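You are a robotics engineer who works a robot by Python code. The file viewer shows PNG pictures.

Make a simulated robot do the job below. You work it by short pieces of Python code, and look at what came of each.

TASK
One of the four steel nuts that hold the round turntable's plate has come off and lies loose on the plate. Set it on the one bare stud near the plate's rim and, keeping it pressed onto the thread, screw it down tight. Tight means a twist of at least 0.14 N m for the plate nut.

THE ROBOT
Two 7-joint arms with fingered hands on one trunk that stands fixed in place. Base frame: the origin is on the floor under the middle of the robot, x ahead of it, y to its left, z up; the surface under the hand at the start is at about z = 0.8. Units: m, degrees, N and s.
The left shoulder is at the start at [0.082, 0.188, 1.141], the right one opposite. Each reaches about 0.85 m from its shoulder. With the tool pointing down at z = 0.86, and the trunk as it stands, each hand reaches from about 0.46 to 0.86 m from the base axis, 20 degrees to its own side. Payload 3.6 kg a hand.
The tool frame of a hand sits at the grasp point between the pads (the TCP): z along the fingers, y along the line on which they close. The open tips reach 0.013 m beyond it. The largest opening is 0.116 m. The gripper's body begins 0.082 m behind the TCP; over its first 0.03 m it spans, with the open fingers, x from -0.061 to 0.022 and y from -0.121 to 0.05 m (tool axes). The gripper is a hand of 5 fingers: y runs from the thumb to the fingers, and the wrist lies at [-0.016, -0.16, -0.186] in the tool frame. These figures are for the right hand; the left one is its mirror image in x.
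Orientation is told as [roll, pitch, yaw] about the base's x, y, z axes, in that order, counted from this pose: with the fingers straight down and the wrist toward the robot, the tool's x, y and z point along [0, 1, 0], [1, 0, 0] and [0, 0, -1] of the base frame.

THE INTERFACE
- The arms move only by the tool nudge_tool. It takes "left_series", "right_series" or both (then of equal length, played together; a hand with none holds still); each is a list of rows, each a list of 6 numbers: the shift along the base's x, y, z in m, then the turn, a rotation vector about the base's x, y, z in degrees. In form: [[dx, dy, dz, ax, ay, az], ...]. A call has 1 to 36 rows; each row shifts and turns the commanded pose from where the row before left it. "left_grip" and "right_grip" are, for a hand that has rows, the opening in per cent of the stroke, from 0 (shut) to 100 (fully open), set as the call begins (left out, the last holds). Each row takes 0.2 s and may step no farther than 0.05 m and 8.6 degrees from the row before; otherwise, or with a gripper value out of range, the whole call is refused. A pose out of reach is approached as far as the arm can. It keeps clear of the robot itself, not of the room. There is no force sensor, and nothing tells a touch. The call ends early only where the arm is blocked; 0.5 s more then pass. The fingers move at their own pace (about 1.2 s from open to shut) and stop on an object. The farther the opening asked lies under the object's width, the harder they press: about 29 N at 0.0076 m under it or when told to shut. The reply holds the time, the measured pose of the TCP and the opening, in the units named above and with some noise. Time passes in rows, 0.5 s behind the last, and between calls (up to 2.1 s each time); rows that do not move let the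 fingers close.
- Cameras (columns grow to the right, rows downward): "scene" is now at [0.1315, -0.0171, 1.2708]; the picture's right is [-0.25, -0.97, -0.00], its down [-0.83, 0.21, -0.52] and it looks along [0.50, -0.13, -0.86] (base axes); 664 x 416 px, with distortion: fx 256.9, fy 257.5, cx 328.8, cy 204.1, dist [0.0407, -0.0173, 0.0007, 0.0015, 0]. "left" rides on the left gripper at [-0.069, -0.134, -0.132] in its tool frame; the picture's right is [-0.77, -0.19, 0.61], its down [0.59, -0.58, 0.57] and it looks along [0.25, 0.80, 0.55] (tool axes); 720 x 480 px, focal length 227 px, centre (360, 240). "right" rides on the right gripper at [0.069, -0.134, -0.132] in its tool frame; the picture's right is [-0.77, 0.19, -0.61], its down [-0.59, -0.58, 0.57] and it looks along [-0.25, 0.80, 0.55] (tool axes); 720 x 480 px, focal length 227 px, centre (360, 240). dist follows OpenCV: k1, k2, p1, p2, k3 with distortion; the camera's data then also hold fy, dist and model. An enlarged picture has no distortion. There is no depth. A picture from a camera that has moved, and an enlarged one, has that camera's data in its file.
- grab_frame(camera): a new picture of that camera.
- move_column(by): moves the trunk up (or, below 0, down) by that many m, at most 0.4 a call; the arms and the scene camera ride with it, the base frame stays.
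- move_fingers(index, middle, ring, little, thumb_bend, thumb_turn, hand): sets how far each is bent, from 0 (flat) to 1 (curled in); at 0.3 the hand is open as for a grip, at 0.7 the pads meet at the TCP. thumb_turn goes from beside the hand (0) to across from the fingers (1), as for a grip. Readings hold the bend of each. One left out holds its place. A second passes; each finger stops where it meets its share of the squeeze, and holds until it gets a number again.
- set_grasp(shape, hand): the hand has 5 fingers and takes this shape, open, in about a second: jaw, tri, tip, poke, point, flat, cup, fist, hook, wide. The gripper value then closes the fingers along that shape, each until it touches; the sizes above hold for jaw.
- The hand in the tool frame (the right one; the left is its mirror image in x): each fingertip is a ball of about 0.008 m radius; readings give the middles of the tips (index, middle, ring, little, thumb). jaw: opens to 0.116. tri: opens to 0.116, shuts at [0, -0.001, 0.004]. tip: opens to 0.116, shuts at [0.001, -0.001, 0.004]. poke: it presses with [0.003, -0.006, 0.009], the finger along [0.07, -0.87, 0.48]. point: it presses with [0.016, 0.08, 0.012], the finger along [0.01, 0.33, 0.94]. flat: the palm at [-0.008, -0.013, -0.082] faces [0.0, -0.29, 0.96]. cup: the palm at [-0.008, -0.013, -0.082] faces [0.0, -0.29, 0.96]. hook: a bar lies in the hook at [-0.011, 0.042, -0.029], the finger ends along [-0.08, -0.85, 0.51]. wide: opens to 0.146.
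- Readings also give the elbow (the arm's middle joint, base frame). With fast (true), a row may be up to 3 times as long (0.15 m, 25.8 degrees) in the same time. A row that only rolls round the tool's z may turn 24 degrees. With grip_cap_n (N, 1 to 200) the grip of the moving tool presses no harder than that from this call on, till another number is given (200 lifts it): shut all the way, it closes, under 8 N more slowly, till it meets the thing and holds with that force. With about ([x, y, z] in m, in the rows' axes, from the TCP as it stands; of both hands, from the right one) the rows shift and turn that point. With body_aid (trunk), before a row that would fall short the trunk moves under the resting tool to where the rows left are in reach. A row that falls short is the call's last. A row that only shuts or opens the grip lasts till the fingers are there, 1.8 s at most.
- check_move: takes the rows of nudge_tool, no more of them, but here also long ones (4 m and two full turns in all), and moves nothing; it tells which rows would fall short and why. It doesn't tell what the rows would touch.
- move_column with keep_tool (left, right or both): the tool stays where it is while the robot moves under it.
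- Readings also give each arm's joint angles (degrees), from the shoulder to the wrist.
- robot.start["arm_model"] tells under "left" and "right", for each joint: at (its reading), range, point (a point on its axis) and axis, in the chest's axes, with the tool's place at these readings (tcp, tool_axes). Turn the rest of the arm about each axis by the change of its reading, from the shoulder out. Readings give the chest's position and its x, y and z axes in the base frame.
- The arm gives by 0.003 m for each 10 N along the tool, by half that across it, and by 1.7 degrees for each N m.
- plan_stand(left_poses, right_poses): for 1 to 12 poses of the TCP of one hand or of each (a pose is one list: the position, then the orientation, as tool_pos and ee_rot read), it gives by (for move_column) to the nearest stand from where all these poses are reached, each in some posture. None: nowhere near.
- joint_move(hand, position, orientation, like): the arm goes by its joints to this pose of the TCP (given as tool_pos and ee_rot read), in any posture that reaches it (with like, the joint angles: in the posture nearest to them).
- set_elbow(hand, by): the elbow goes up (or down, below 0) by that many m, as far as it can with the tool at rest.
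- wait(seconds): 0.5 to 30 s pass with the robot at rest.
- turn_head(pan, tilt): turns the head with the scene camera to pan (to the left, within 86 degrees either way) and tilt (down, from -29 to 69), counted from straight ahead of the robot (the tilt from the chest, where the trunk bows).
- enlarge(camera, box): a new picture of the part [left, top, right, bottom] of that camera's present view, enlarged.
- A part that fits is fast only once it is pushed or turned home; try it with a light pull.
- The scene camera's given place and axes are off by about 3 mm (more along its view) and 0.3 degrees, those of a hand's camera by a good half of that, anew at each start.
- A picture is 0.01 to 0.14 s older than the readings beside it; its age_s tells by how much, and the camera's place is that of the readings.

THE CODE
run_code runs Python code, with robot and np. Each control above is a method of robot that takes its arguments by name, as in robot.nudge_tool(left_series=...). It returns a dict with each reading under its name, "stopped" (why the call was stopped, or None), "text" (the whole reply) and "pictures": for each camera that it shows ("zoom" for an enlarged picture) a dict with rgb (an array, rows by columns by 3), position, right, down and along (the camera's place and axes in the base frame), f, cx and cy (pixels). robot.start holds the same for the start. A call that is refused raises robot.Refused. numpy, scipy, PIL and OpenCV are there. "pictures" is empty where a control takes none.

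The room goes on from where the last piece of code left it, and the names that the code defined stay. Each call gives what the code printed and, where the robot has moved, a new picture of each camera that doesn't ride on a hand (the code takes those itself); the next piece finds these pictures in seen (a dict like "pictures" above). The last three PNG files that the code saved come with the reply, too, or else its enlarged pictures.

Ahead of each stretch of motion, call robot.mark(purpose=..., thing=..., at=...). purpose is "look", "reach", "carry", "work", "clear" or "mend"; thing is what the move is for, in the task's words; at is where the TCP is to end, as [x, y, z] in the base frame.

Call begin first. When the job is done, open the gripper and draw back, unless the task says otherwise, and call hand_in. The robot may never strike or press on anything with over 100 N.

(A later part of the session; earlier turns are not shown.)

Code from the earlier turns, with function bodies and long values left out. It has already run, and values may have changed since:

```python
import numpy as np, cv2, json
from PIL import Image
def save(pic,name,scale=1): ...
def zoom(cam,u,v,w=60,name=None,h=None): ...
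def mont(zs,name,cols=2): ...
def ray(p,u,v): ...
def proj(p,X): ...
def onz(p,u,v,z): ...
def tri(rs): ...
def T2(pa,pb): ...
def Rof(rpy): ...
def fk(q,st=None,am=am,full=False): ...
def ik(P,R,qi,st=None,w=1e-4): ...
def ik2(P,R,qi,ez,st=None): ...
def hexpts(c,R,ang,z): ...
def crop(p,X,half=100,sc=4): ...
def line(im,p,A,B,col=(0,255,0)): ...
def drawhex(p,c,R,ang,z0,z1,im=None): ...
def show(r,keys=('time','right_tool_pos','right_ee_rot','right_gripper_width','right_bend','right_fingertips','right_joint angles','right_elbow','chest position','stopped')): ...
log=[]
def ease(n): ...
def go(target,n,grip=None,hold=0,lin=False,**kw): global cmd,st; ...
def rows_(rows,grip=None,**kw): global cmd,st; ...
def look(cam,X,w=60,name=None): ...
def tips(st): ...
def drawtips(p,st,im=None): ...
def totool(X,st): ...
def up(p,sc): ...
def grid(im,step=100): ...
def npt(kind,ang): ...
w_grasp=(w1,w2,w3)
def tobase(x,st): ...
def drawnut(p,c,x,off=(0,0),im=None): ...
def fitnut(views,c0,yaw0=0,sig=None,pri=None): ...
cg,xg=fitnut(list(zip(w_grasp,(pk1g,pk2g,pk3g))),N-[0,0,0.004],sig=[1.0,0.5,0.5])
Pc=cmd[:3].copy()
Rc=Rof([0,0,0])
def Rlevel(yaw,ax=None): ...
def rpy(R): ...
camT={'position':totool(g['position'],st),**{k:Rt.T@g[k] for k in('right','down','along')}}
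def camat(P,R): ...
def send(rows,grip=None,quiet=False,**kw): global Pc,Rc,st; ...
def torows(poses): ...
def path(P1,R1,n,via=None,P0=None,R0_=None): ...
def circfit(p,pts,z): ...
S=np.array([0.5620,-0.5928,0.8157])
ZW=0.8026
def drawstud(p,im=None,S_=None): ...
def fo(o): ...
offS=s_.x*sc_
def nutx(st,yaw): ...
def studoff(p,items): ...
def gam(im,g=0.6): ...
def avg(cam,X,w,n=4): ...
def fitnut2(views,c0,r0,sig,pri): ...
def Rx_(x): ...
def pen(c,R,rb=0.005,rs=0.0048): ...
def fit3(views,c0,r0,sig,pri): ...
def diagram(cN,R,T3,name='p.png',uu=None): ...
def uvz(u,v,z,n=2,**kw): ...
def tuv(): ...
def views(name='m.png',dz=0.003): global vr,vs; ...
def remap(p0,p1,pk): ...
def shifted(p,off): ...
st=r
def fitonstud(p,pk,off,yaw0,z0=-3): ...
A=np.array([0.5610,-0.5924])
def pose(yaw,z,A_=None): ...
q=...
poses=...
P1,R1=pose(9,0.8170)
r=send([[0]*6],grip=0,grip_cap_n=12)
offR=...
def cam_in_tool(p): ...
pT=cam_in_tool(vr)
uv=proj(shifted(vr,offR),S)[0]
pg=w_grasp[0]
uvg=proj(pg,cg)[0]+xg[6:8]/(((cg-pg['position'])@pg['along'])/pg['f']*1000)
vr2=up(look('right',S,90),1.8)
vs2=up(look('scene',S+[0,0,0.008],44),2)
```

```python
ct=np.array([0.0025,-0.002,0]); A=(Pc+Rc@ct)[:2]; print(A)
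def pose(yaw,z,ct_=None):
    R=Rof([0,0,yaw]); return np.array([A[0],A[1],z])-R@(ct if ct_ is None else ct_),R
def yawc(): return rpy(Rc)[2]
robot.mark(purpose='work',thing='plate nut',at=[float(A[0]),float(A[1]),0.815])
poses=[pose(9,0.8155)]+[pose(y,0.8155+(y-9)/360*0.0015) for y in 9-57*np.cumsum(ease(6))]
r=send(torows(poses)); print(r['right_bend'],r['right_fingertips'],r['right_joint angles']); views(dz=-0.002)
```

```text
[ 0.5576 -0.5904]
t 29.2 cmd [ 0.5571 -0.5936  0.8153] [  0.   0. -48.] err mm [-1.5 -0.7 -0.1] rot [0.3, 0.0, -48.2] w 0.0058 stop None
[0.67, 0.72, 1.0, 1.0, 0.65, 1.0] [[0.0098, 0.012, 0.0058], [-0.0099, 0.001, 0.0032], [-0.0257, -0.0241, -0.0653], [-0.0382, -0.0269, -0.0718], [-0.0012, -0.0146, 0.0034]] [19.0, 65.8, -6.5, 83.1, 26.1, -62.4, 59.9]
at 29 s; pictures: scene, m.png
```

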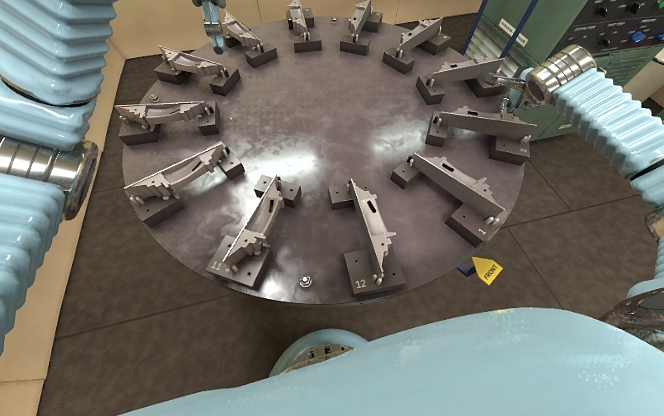

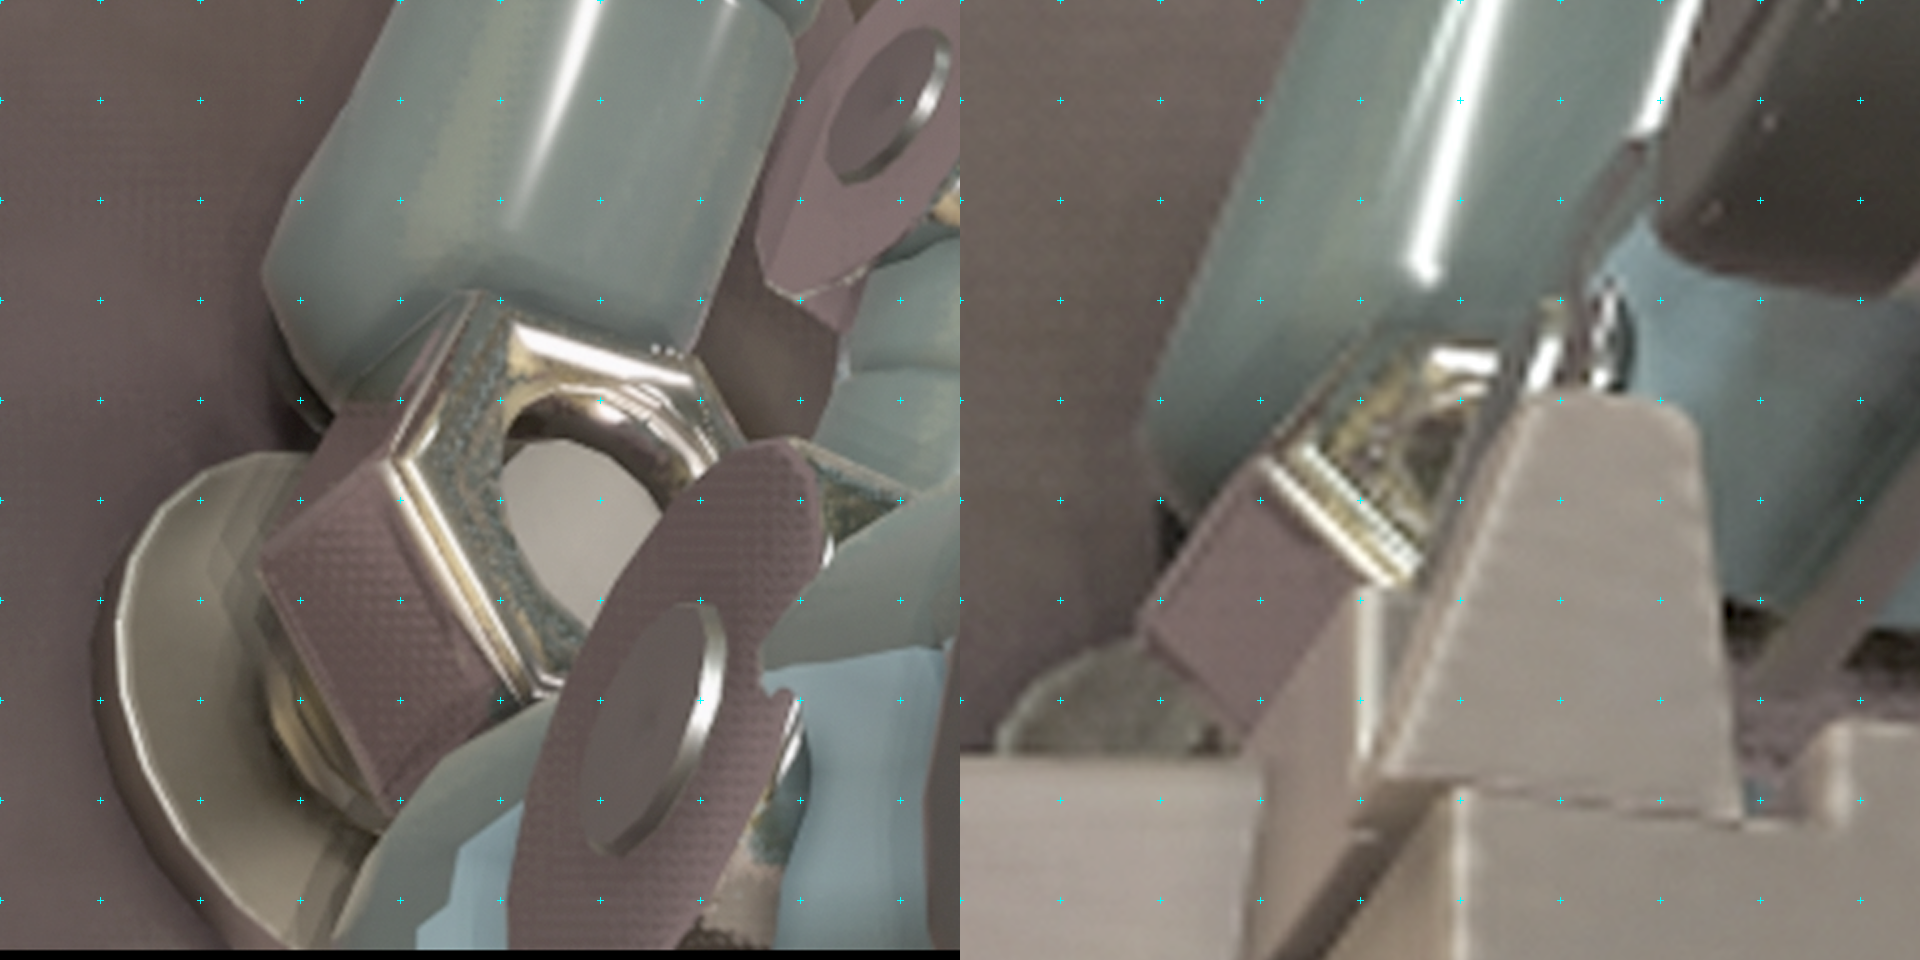

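```python
obs=[]  # (commanded P,R, measured P,R, camera-frame direction of stud top centre)
def camdir(p,uv): return np.array([(uv[0]-p['cx'])/p['f'],(uv[1]-p['cy'])/p['f']])
l=log[-2]; obs.append((l[0],l[1],np.array(l[2]['right_tool_pos']),Rof(l[2]['right_ee_rot']),camdir(pT,uv)))
offR=studoff(vr,[([(560,440),(525,446),(502,475),(503,515),(525,570),(570,615),(600,452),(640,485)],S[2],0.004),([(305,452),(260,452),(205,472),(160,510),(130,565),(120,630),(128,720),(165,810),(225,885),(295,945)],ZW,0.0102)])
uv2=proj(shifted(vr,offR),S)[0]
obs.append((Pc.copy(),Rc.copy(),np.array(st['right_tool_pos']),Rof(st['right_ee_rot']),camdir(vr,uv2)))
for zt in (-0.002,-0.0005,0.001): print(zt,onz(cam_in_tool(vr),*uv2,zt))
print(onz(vr,*uv2,S[2]))
pkr=[('t',90,385,465),('t',150,520,705),('b',90,258,555),('b',150,390,810),('r',30,510,320),('r',90,405,460),('r',150,535,680),('r',330,695,380)]
fitonstud(vr,pkr,offR,-30)
```

```text
[1.6102 3.0068] [-0.22 -0.28 -0.38 -0.6  -0.65 -0.59 -0.09 -0.03  0.33  0.3   0.14  0.06
  0.04  0.    0.19  0.29  0.17  0.23]
-0.002 [ 0.0053 -0.0022 -0.002 ]
-0.0005 [ 0.0046 -0.0006 -0.0005]
0.001 [0.0038 0.0009 0.001 ]
[ 0.5586 -0.5929  0.8157]
centre z rel. stud top, yaw, scale [ -2.4988 -25.5602   0.9697] [-0.23 -0.15 -0.26 -0.13 -0.03  0.31 -0.11 -0.3  -0.47 -0.27  0.4  -0.07
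  0.01 -0.34 -0.4  -0.33]
at 29 s; pictures: none, as the robot has not moved
```

```python
ct=np.array([0.0045,-0.001,0]); A_old=(Pc+Rc@ct)[:2]; A=np.array([0.5590,-0.5906]); print(A_old)
poses=[]
for s in np.cumsum(ease(6)):
    P,R=pose(-48-58*s,0.8153-0.0011*min(1,4*s)); P[:2]+=(A_old-A)*(1-s); poses.append((P,R))
r=send(torows(poses)); print(r['right_bend'],r['right_fingertips'],r['right_joint angles']); views(dz=-0.002)
```

```text
[ 0.5598 -0.5898]
t 30.9 cmd [ 0.5544 -0.5903  0.8142] [   0.    0. -106.] err mm [0.  0.1 0.3] rot [0.1, 0.0, -105.9] w 0.0065 stop None
[0.67, 0.72, 1.0, 1.0, 0.65, 1.0] [[0.0093, 0.0123, 0.0037], [-0.0099, 0.001, 0.0032], [-0.0257, -0.0241, -0.0653], [-0.0382, -0.0269, -0.0718], [-0.0001, -0.0153, 0.0031]] [52.5, 46.3, -14.2, 46.5, -0.6, -98.2, 93.6]
at 31 s; pictures: scene, m.png
```

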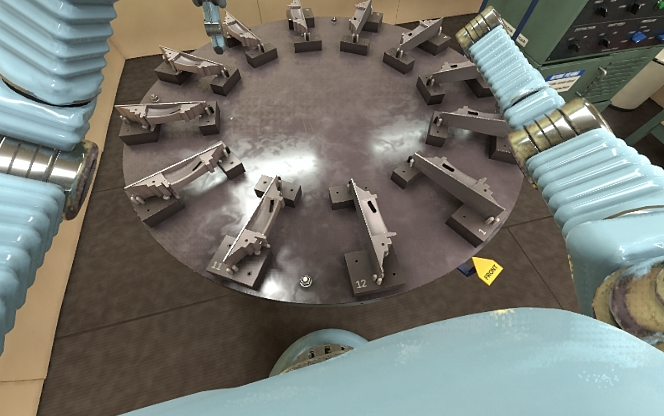

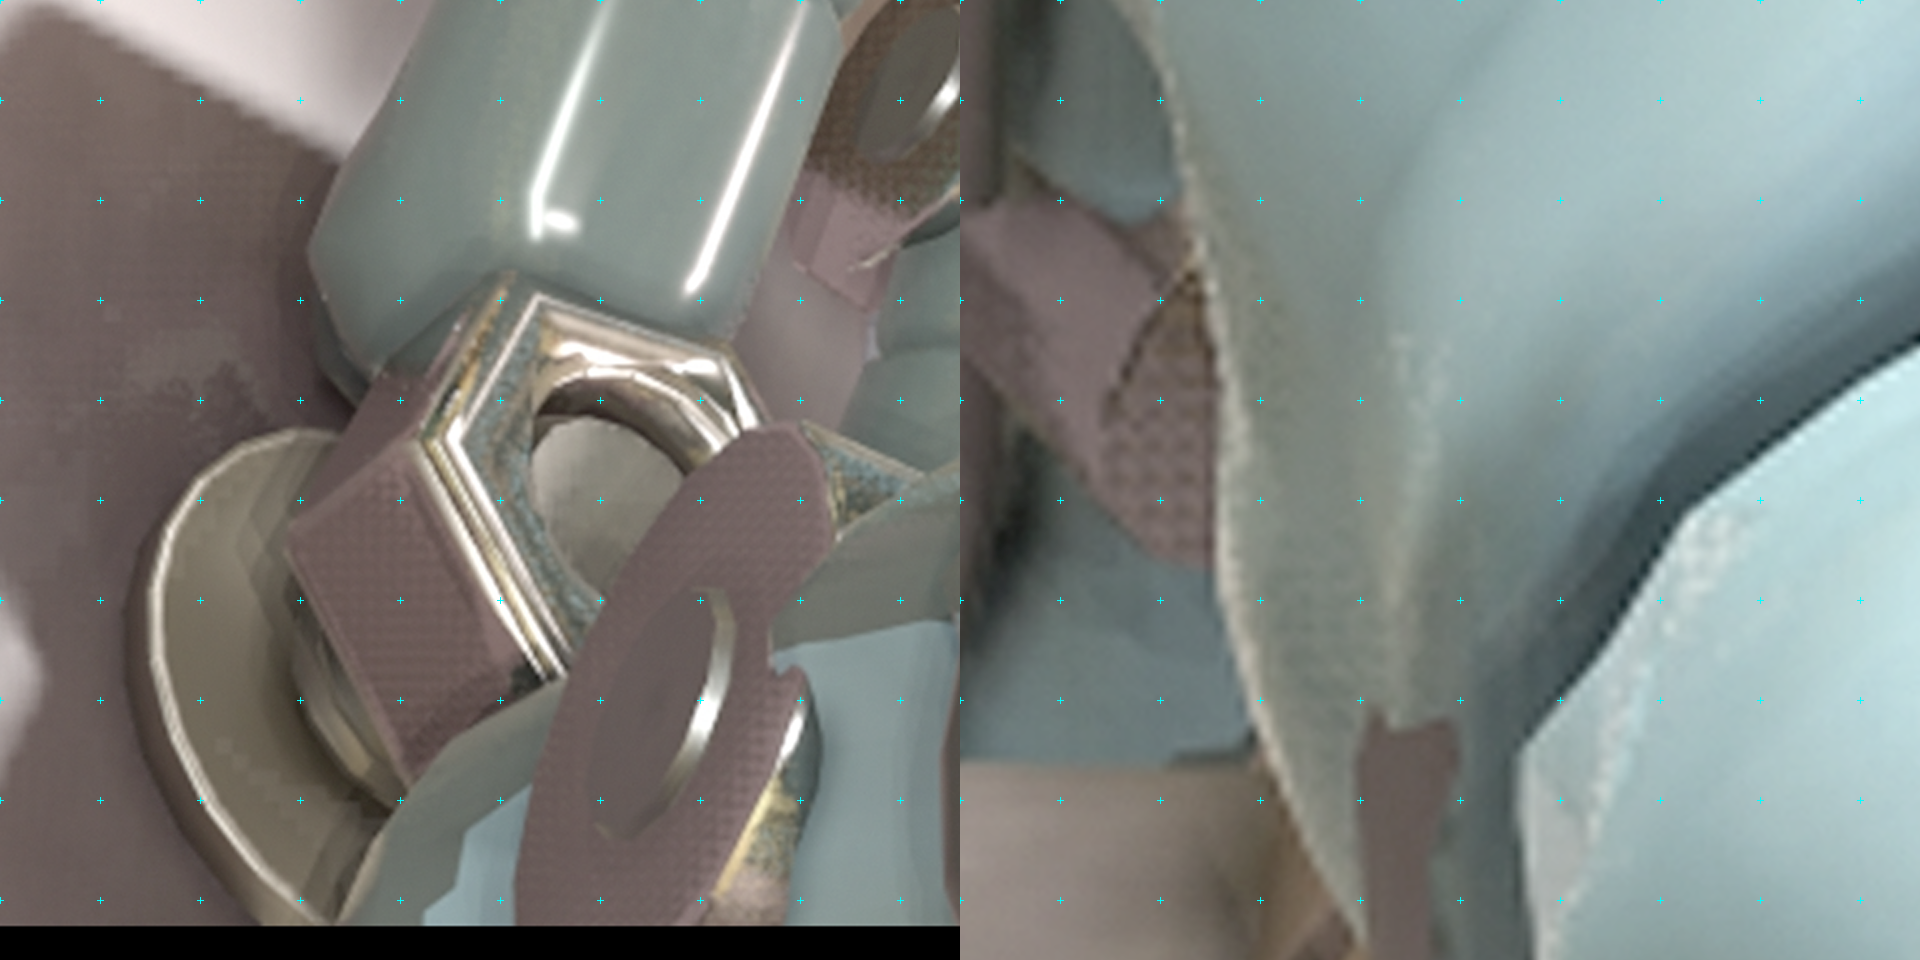

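```python
from scipy import ndimage as ndi
def sample(im,uv): return ndi.map_coordinates(im,[uv[:,1],uv[:,0]],order=1,mode='nearest')
def washer_off(p,rng=4.0):
    # bright rim of the washer, on the side that the hand leaves free
    g_=ndi.gaussian_filter(np.asarray(p['rgb'],float).mean(2),1.5); ridge=g_-ndi.gaussian_filter(g_,8)
    s=((S-p['position'])@p['along'])/p['f']*1000
    az=np.arctan2(*(p['position']-S)[[1,0]])
    t=az+np.radians(np.linspace(-115,0,60)); U=proj(p,np.stack([S[0]+0.01035*np.cos(t),S[1]+0.01035*np.sin(t),np.full(len(t),ZW)],1))
    best=max(((sample(ridge,U+np.array([a_,b_])/s).mean(),a_,b_) for a_ in np.arange(-rng,rng,0.1) for b_ in np.arange(-rng,rng,0.1)))
    o=np.array(best[1:])
    best=max(((sample(ridge,U+(o+[a_,b_])/s).mean(),a_,b_) for a_ in np.arange(-.1,.1,0.02) for b_ in np.arange(-.1,.1,0.02)))
    return o+best[1:],best[0]
def nut_fit(p,off,z0,y0,dy=30,dz=1.5):
    q=shifted(p,off); g_=ndi.gaussian_filter(np.asarray(p['rgb'],float),(1.5,1.5,0))
    gx=np.stack([ndi.sobel(g_[...,k],1) for k in range(3)],-1);gy=np.stack([ndi.sobel(g_[...,k],0) for k in range(3)],-1)
    lum=g_.mean(2); ridge=np.clip(lum-ndi.gaussian_filter(lum,7),-25,25)
    az=np.degrees(np.arctan2(*(p['position']-S)[[1,0]]))
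    def score(z,yaw):
        tot=[]
        for k in range(6):
            a0=yaw+30+60*k; mid=(a0+30-az+180)%360-180
            s_=np.linspace(0.1,0.9,14)[:,None]
            if -190<mid<5 :
                E=S+[0,0,z/1000]+npt('r',a0)*[.97,.97,1]*(1-s_)+npt('r',a0+60)*[.97,.97,1]*s_
                tot.append(sample(ridge,proj(q,E)).sum())
        return sum(tot)
    best=max((score(z,y),z,y) for z in z0+np.arange(-dz,dz,0.1) for y in y0+np.arange(-dy,dy,1.5))
    best=max((score(z,y),z,y) for z in best[1]+np.arange(-.1,.11,0.025) for y in best[2]+np.arange(-1.5,1.6,0.5))
    return best
def measure(z0,y0,p=None,dy=30,dz=1.5):
    if p is None: p=crop(look('right',S+[0,0,-0.003],56),S+[0,0.0,-0.004],240,2)
    off,sc=washer_off(p); b_=nut_fit(p,off,z0,y0,dy,dz); q=shifted(p,off)
    print('off',off,round(sc,1),'nut centre z %.2f  yaw %.1f  score %.0f'%(b_[1],b_[2],b_[0]),'gap to washer %.2f'%(b_[1]-4.2+(S[2]-ZW)*1000))
    im=drawnut(q,S+[0,0,b_[1]/1000],[0,0,0,0,0,b_[2]],im=gam(p['rgb'],0.8))
    Cc=[np.array([S[0]+0.01035*np.cos(t),S[1]+0.01035*np.sin(t),ZW]) for t in np.linspace(0,2*np.pi,37)]
    for k in range(36): line(im,q,Cc[k],Cc[k+1],(255,255,0))
    return b_[1],b_[2],off,p,im
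m=measure(-2.7,-83); hist=[m]
print(onz(m[3],*proj(shifted(m[3],m[2]),S)[0],S[2]),onz(cam_in_tool(m[3]),*proj(shifted(m[3],m[2]),S)[0],Pc[2]-S[2]))
g=robot.grab_frame(camera='right')['pictures']['right']
mont([m[4],cv2.resize(g['rgb'],None,fx=4/3,fy=4/3)],'m.png')
```

```text
off [3.7  3.12] 40.9 nut centre z -2.70  yaw -83.0  score 855 gap to washer 6.20
[ 0.5574 -0.5909  0.8157] [ 0.0044 -0.0015 -0.0015]
at 31 s; pictures: m.png
```

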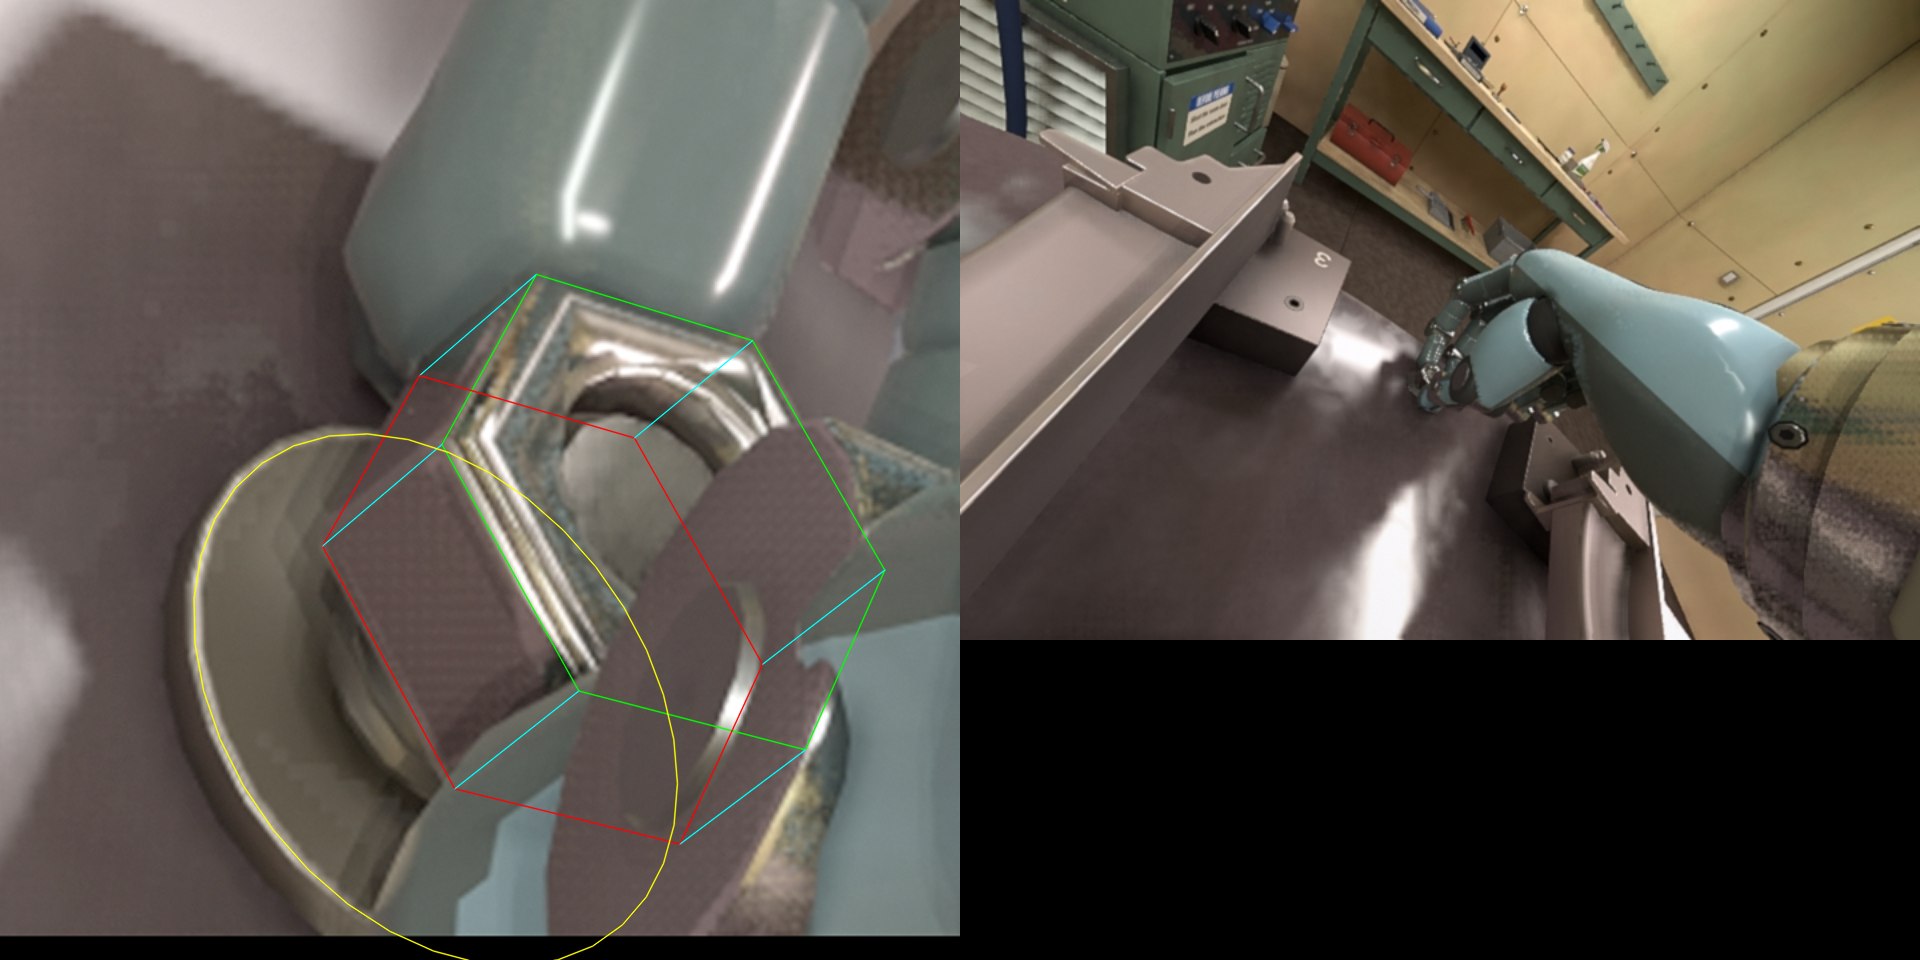

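```python
S=np.array([0.5590,-0.5912,0.8157])
def back(zg,y1=14,grip=24,n=9):
    y0=yawc();z0=Pc[2]
    poses=[pose(y0,z0)]+[pose(y0+(y1-y0)*s,z0+(zg-z0)*min(1,2*s)) for s in np.cumsum(ease(n))]
    return send(torows(poses),grip=grip)
def stroke(z1,z2,y1=-106,cap=15,n=11):
    y0=yawc();z0=Pc[2]
    r=send([[0]*6],grip=0,grip_cap_n=cap,quiet=True); print(' closed',r['right_bend'],r['right_fingertips'][0],r['right_fingertips'][1],r['right_fingertips'][4],np.round((np.array(r['right_tool_pos'])-Pc)*1000,1))
    poses=[pose(y0,z1)]+[pose(y0+(y1-y0)*s,z1+(z2-z1)*s) for s in np.cumsum(ease(n))]
    r=send(torows(poses)); print(' end   ',r['right_bend'],r['right_fingertips'][0],r['right_fingertips'][1],r['right_fingertips'][4])
    return r
r=back(0.8178); print(r['right_joint angles'])
m1=measure(-2.7,37,dy=12)
r=stroke(0.8158,0.8146); print(r['right_joint angles'])
m2=measure(-3.0,-83); hist+=[m1,m2]
mont([m1[4],m2[4]],'m.png')
```

```text
t 34.3 cmd [ 0.5611 -0.5947  0.8178] [ 0.  0. 14.] err mm [ 0.3 -0.1  0.5] rot [-0.1, -0.2, 14.1] w 0.0274 stop None
[30.3, 67.2, -2.7, 41.4, 102.8, -58.1, -61.3]
off [ 2.42 -1.3 ] 54.7 nut centre z -4.30  yaw 38.0  score 561 gap to washer 4.60
 closed [0.66, 0.7, 0.95, 0.96, 0.66, 1.0] [0.0088, 0.0139, 0.005] [-0.0081, 0.006, 0.0045] [0.0004, -0.0188, 0.0041] [ 0.5 -0.8  0.6]
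t 38.6 cmd [ 0.5544 -0.5903  0.8146] [   0.    0. -106.] err mm [-0.3  0.8  2. ] rot [-0.1, -0.3, -106.0] w 0.0051 stop None
 end    [0.68, 0.73, 1.0, 1.0, 0.65, 1.0] [0.0101, 0.0113, 0.0044] [-0.0096, -0.0004, 0.0029] [-0.0012, -0.0137, 0.003]
[52.4, 45.8, -13.1, 46.3, -2.1, -98.1, 93.1]
off [ 1.34 -0.36] 41.9 nut centre z -3.82  yaw -77.0  score 589 gap to washer 5.08
at 39 s; pictures: scene, m.png
```

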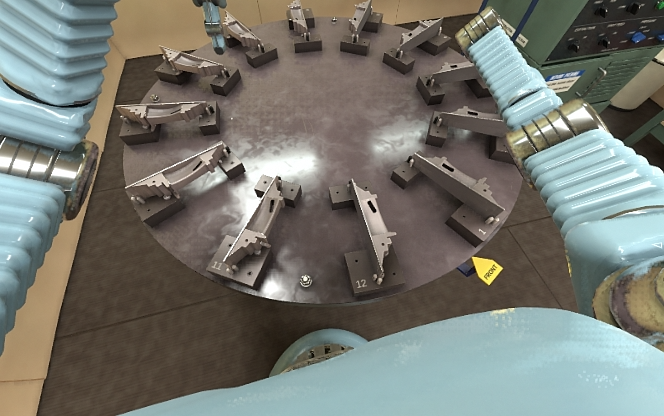

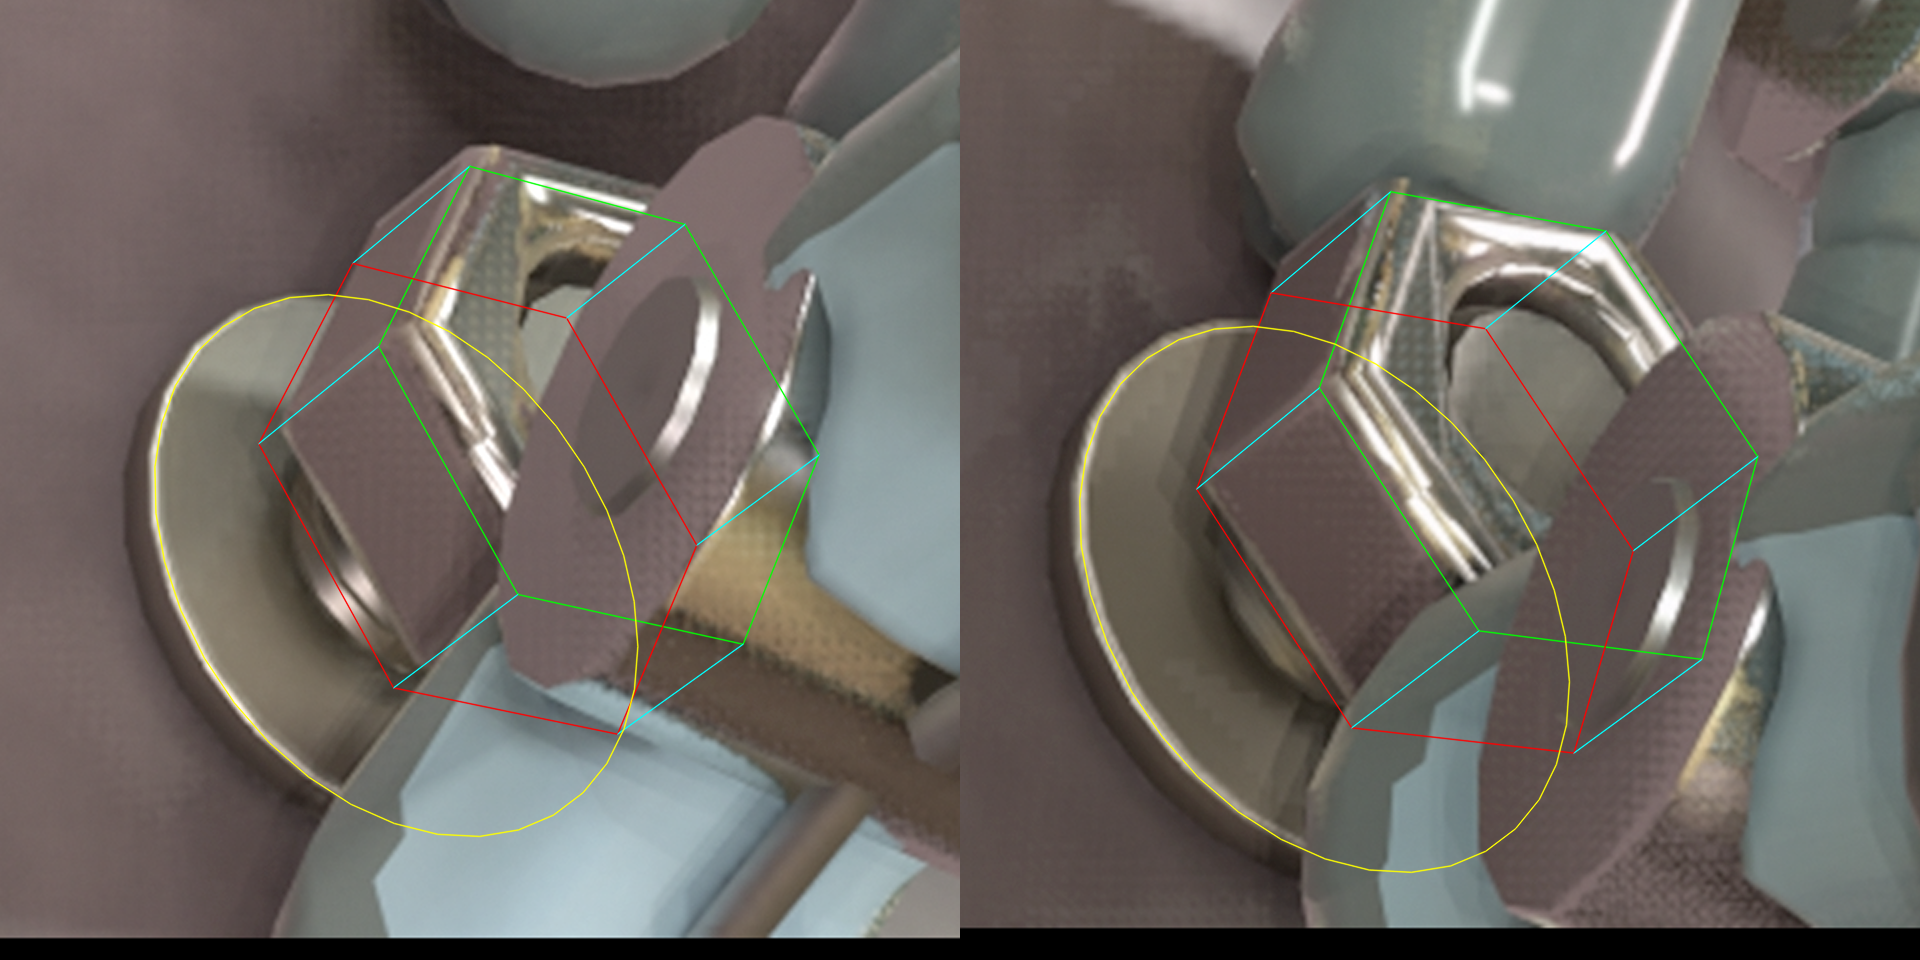

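```python
def nut_fit(p,off,z0,y0,dy=30,dz=1.5):
    q=shifted(p,off); g_=ndi.gaussian_filter(np.asarray(p['rgb'],float),(2,2,0))
    F=(g_[...,1]-g_[...,2])/(g_.mean(2)+20)*100     # olive washer and stud against the purple flats
    F=np.clip(F,0,10)
    az=np.degrees(np.arctan2(*(p['position']-S)[[1,0]]))
    s_=np.linspace(0.05,0.95,20)[:,None]
    def score(z,yaw):
        tot=0
        for k in range(6):
            a0=yaw+30+60*k
            E=npt('b',a0)*[.97,.97,1]*(1-s_)+npt('b',a0+60)*[.97,.97,1]*s_
            an=(np.degrees(np.arctan2(E[:,1],E[:,0]))-az+180)%360-180
            w=np.clip((an+72)/8,0,1)*np.clip((18-an)/8,0,1)
            if w.sum()==0: continue
            E=E+S+[0,0,z/1000]
            tot+=(w*(sample(F,proj(q,E-[0,0,0.0003]))-sample(F,proj(q,E+[0,0,0.0003])))).sum()
        return tot
    best=max((score(z,y),z,y) for z in z0+np.arange(-dz,dz,0.1) for y in y0+np.arange(-dy,dy,1.5))
    best=max((score(z,y),z,y) for z in best[1]+np.arange(-.1,.11,0.025) for y in best[2]+np.arange(-1.5,1.6,0.5))
    return best
S_new=S.copy()
S=np.array([0.5620,-0.5928,0.8157]); a0=measure(-2.7,-83,hist[0][3]); S=S_new
a1=measure(-2.7,37,hist[1][3]); a2=measure(-3,-83,hist[2][3])
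mont([a0[4],a1[4],a2[4]],'m.png')
```

```text
off [3.7  3.12] 40.9 nut centre z -2.95  yaw -84.0  score 107 gap to washer 5.95
off [ 2.42 -1.3 ] 54.7 nut centre z -2.72  yaw 40.0  score 106 gap to washer 6.18
off [ 1.34 -0.36] 41.9 nut centre z -3.17  yaw -80.0  score 85 gap to washer 5.73
at 39 s; pictures: m.png
```

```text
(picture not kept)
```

```python
ims=[];zn=-3.2
for k in range(2):
    r=back(0.8175-0.0003*k)
    m1=measure(zn,40,dy=15,dz=1.0); zn=m1[0]
    r=stroke(0.8155-0.0003*k,0.8144-0.0003*k)
    m2=measure(zn-0.4,-80,dy=15,dz=1.0); hist+=[m1,m2]; ims+=[m1[4],m2[4]]; zn=m2[0]
mont([i[60:860,60:900] for i in ims],'m.png')
```

```text
t 42.2 cmd [ 0.5611 -0.5947  0.8175] [ 0.  0. 14.] err mm [0.3 0.3 1.3] rot [-0.2, -0.1, 14.2] w 0.026 stop None
off [1.18 0.38] 52.8 nut centre z -3.65  yaw 39.5  score 106 gap to washer 5.25
 closed [0.65, 0.7, 0.95, 0.96, 0.66, 1.0] [0.0089, 0.0149, 0.0054] [-0.0099, 0.0066, 0.004] [-0.0001, -0.02, 0.0054] [0.6 0.1 1.2]
t 46.4 cmd [ 0.5544 -0.5903  0.8144] [   0.    0. -106.] err mm [-0.5  0.9  3.2] rot [0.4, -0.3, -105.9] w 0.0119 stop None
 end    [0.66, 0.72, 1.0, 1.0, 0.63, 1.0] [0.009, 0.0129, 0.0038] [-0.0095, 0.0002, 0.002] [-0.0021, -0.013, 0.0044]
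off [ 2.02 -0.48] 41.8 nut centre z -4.00  yaw -76.5  score 92 gap to washer 4.90
t 49.9 cmd [ 0.5611 -0.5947  0.8172] [ 0.  0. 14.] err mm [ 0.2 -1.7 -0.2] rot [-0.2, 0.0, 14.1] w 0.0283 stop None
off [ 1.66 -0.44] 53.8 nut centre z -3.98  yaw 43.5  score 100 gap to washer 4.93
 closed [0.65, 0.7, 0.95, 0.96, 0.64, 1.0] [0.0094, 0.015, 0.0036] [-0.0103, 0.0094, 0.0038] [0.0004, -0.0195, 0.0059] [-0.2 -1.9 -0.5]
t 53.8 cmd [ 0.5544 -0.5903  0.8141] [   0.    0. -106.] err mm [-0.1  1.2  1.5] rot [0.4, -0.3, -105.9] w 0.006 stop None
 end    [0.66, 0.72, 1.0, 1.0, 0.66, 1.0] [0.0099, 0.0139, 0.004] [-0.0101, 0.0009, 0.0034] [-0.0018, -0.013, 0.003]
off [ 1.34 -0.02] 42.5 nut centre z -4.43  yaw -73.5  score 108 gap to washer 4.48
at 54 s; pictures: scene, m.png
```

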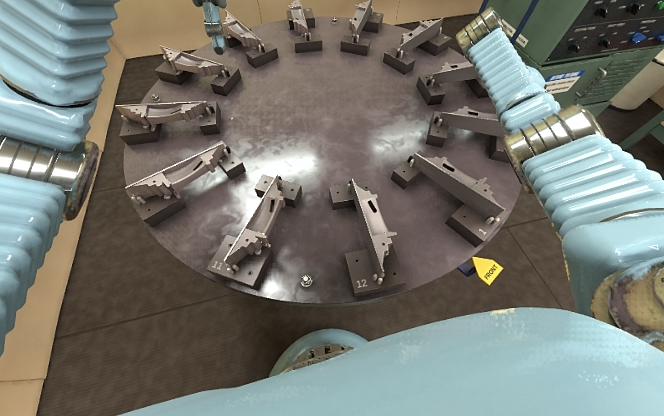

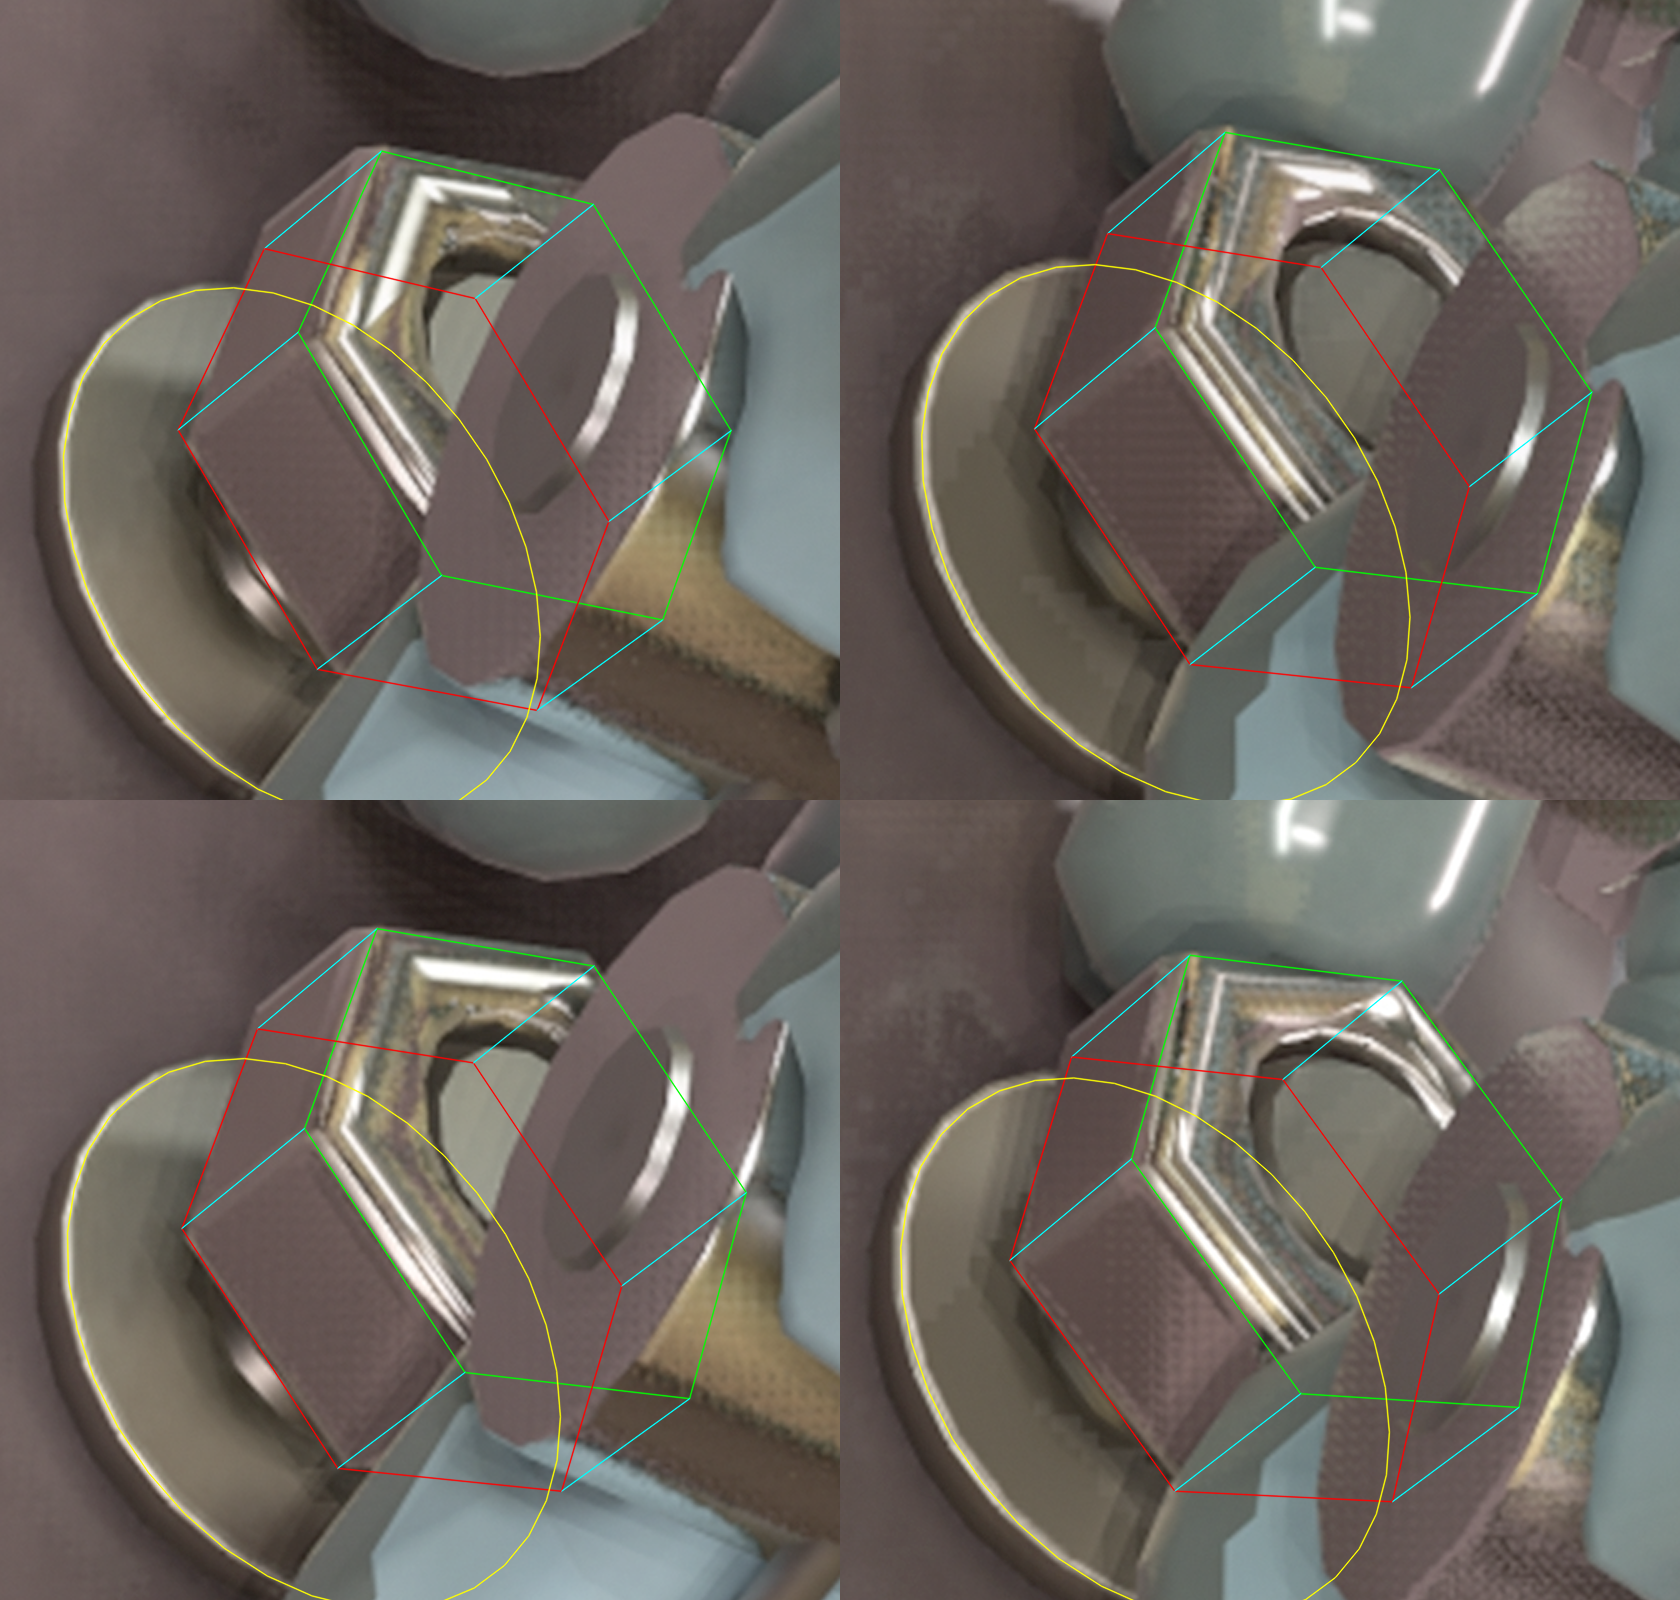

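```python
ims=[];yn=-73.5
def cycle(cap=20,y0=15,y1=-110,press=0.002):
    global zn,yn,hist,ims
    zg=max(0.8146,S[2]+zn/1000+0.0052)
    r=back(zg,y1=y0)
    if r['stopped']: return False
    m1=measure(zn,yn+120,dy=12,dz=0.8); zn=m1[0]; ya=m1[1]
    r=stroke(zg-press,zg-press-0.0009,y1=y1,cap=cap)
    m2=measure(zn-0.4,ya-120,dy=30,dz=0.8); hist+=[m1,m2]; ims+=[m1[4],m2[4]]; zn=m2[0]; yn=m2[1]
    print('  turned (mod 60) %.1f'%(ya-yn))
    return not r['stopped'] and abs(ya-yn-121)<10
for k in range(3):
    if not cycle(): break
mont([cv2.resize(i[60:860,60:900],None,fx=0.75,fy=0.75) for i in ims],'m.png')
```

```text
t 57.2 cmd [ 0.5611 -0.5947  0.8165] [ 0.  0. 15.] err mm [0.6 0.8 0.4] rot [0.0, -0.2, 15.3] w 0.0276 stop None
off [ 1.4  -0.58] 54.8 nut centre z -4.13  yaw 46.5  score 96 gap to washer 4.78
 closed [0.65, 0.69, 0.95, 0.96, 0.65, 1.0] [0.0093, 0.0154, 0.0049] [-0.0086, 0.0093, 0.005] [-0.0002, -0.0205, 0.0052] [0.6 0.6 0.5]
t 61.3 cmd [ 0.5544 -0.59    0.8136] [   0.    0. -110.] err mm [-1.   2.2  1.4] rot [0.2, 0.0, -110.0] w 0.012 stop None
 end    [0.66, 0.73, 1.0, 1.0, 0.63, 1.0] [0.0089, 0.013, 0.0037] [-0.0104, -0.0002, 0.0019] [-0.0016, -0.0126, 0.004]
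off [ 1.18 -0.62] 42.3 nut centre z -4.53  yaw -75.5  score 83 gap to washer 4.38
  turned (mod 60) 122.0
t 64.7 cmd [ 0.5611 -0.5947  0.8164] [ 0.  0. 15.] err mm [ 2.2 -0.6  0.7] rot [0.2, -0.3, 15.2] w 0.0267 stop None
off [ 0.34 -1.04] 59.1 nut centre z -5.30  yaw 37.0  score 94 gap to washer 3.60
 closed [0.65, 0.7, 0.95, 0.96, 0.66, 1.0] [0.0098, 0.0146, 0.0043] [-0.0102, 0.007, 0.0037] [0.0002, -0.0188, 0.0059] [ 0.3 -1.8  0.2]
t 69.0 cmd [ 0.5544 -0.59    0.8135] [   0.    0. -110.] err mm [-0.6  2.2  1.4] rot [0.1, -0.2, -109.6] w 0.0114 stop None
 end    [0.66, 0.73, 1.0, 1.0, 0.63, 1.0] [0.0099, 0.0126, 0.0043] [-0.0104, 0.0001, 0.0016] [-0.0003, -0.0117, 0.0039]
off [ 1.78 -0.32] 43.8 nut centre z -5.43  yaw -82.0  score 100 gap to washer 3.47
  turned (mod 60) 119.0
t 72.5 cmd [ 0.5611 -0.5947  0.8155] [ 0.  0. 15.] err mm [0.7 0.5 0.6] rot [-0.2, 0.0, 15.3] w 0.028 stop None
off [ 1.06 -1.2 ] 51.4 nut centre z -5.35  yaw 41.0  score 116 gap to washer 3.55
 closed [0.65, 0.7, 0.95, 0.96, 0.63, 1.0] [0.0099, 0.0142, 0.0054] [-0.0103, 0.0076, 0.0051] [-0.0002, -0.0192, 0.006] [0.8 0.2 0.7]
t 76.5 cmd [ 0.5544 -0.59    0.8126] [   0.    0. -110.] err mm [-0.1 -0.2  1.3] rot [0.2, -0.2, -109.7] w 0.0078 stop None
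 end    [0.68, 0.74, 1.0, 1.0, 0.64, 1.0] [0.0105, 0.0105, 0.0052] [-0.0098, -0.0036, 0.0018] [-0.0018, -0.0141, 0.0028]
off [ 2.  -0.1] 38.8 nut centre z -5.80  yaw -80.5  score 102 gap to washer 3.10
  turned (mod 60) 121.5
at 76 s; pictures: scene, m.png
```

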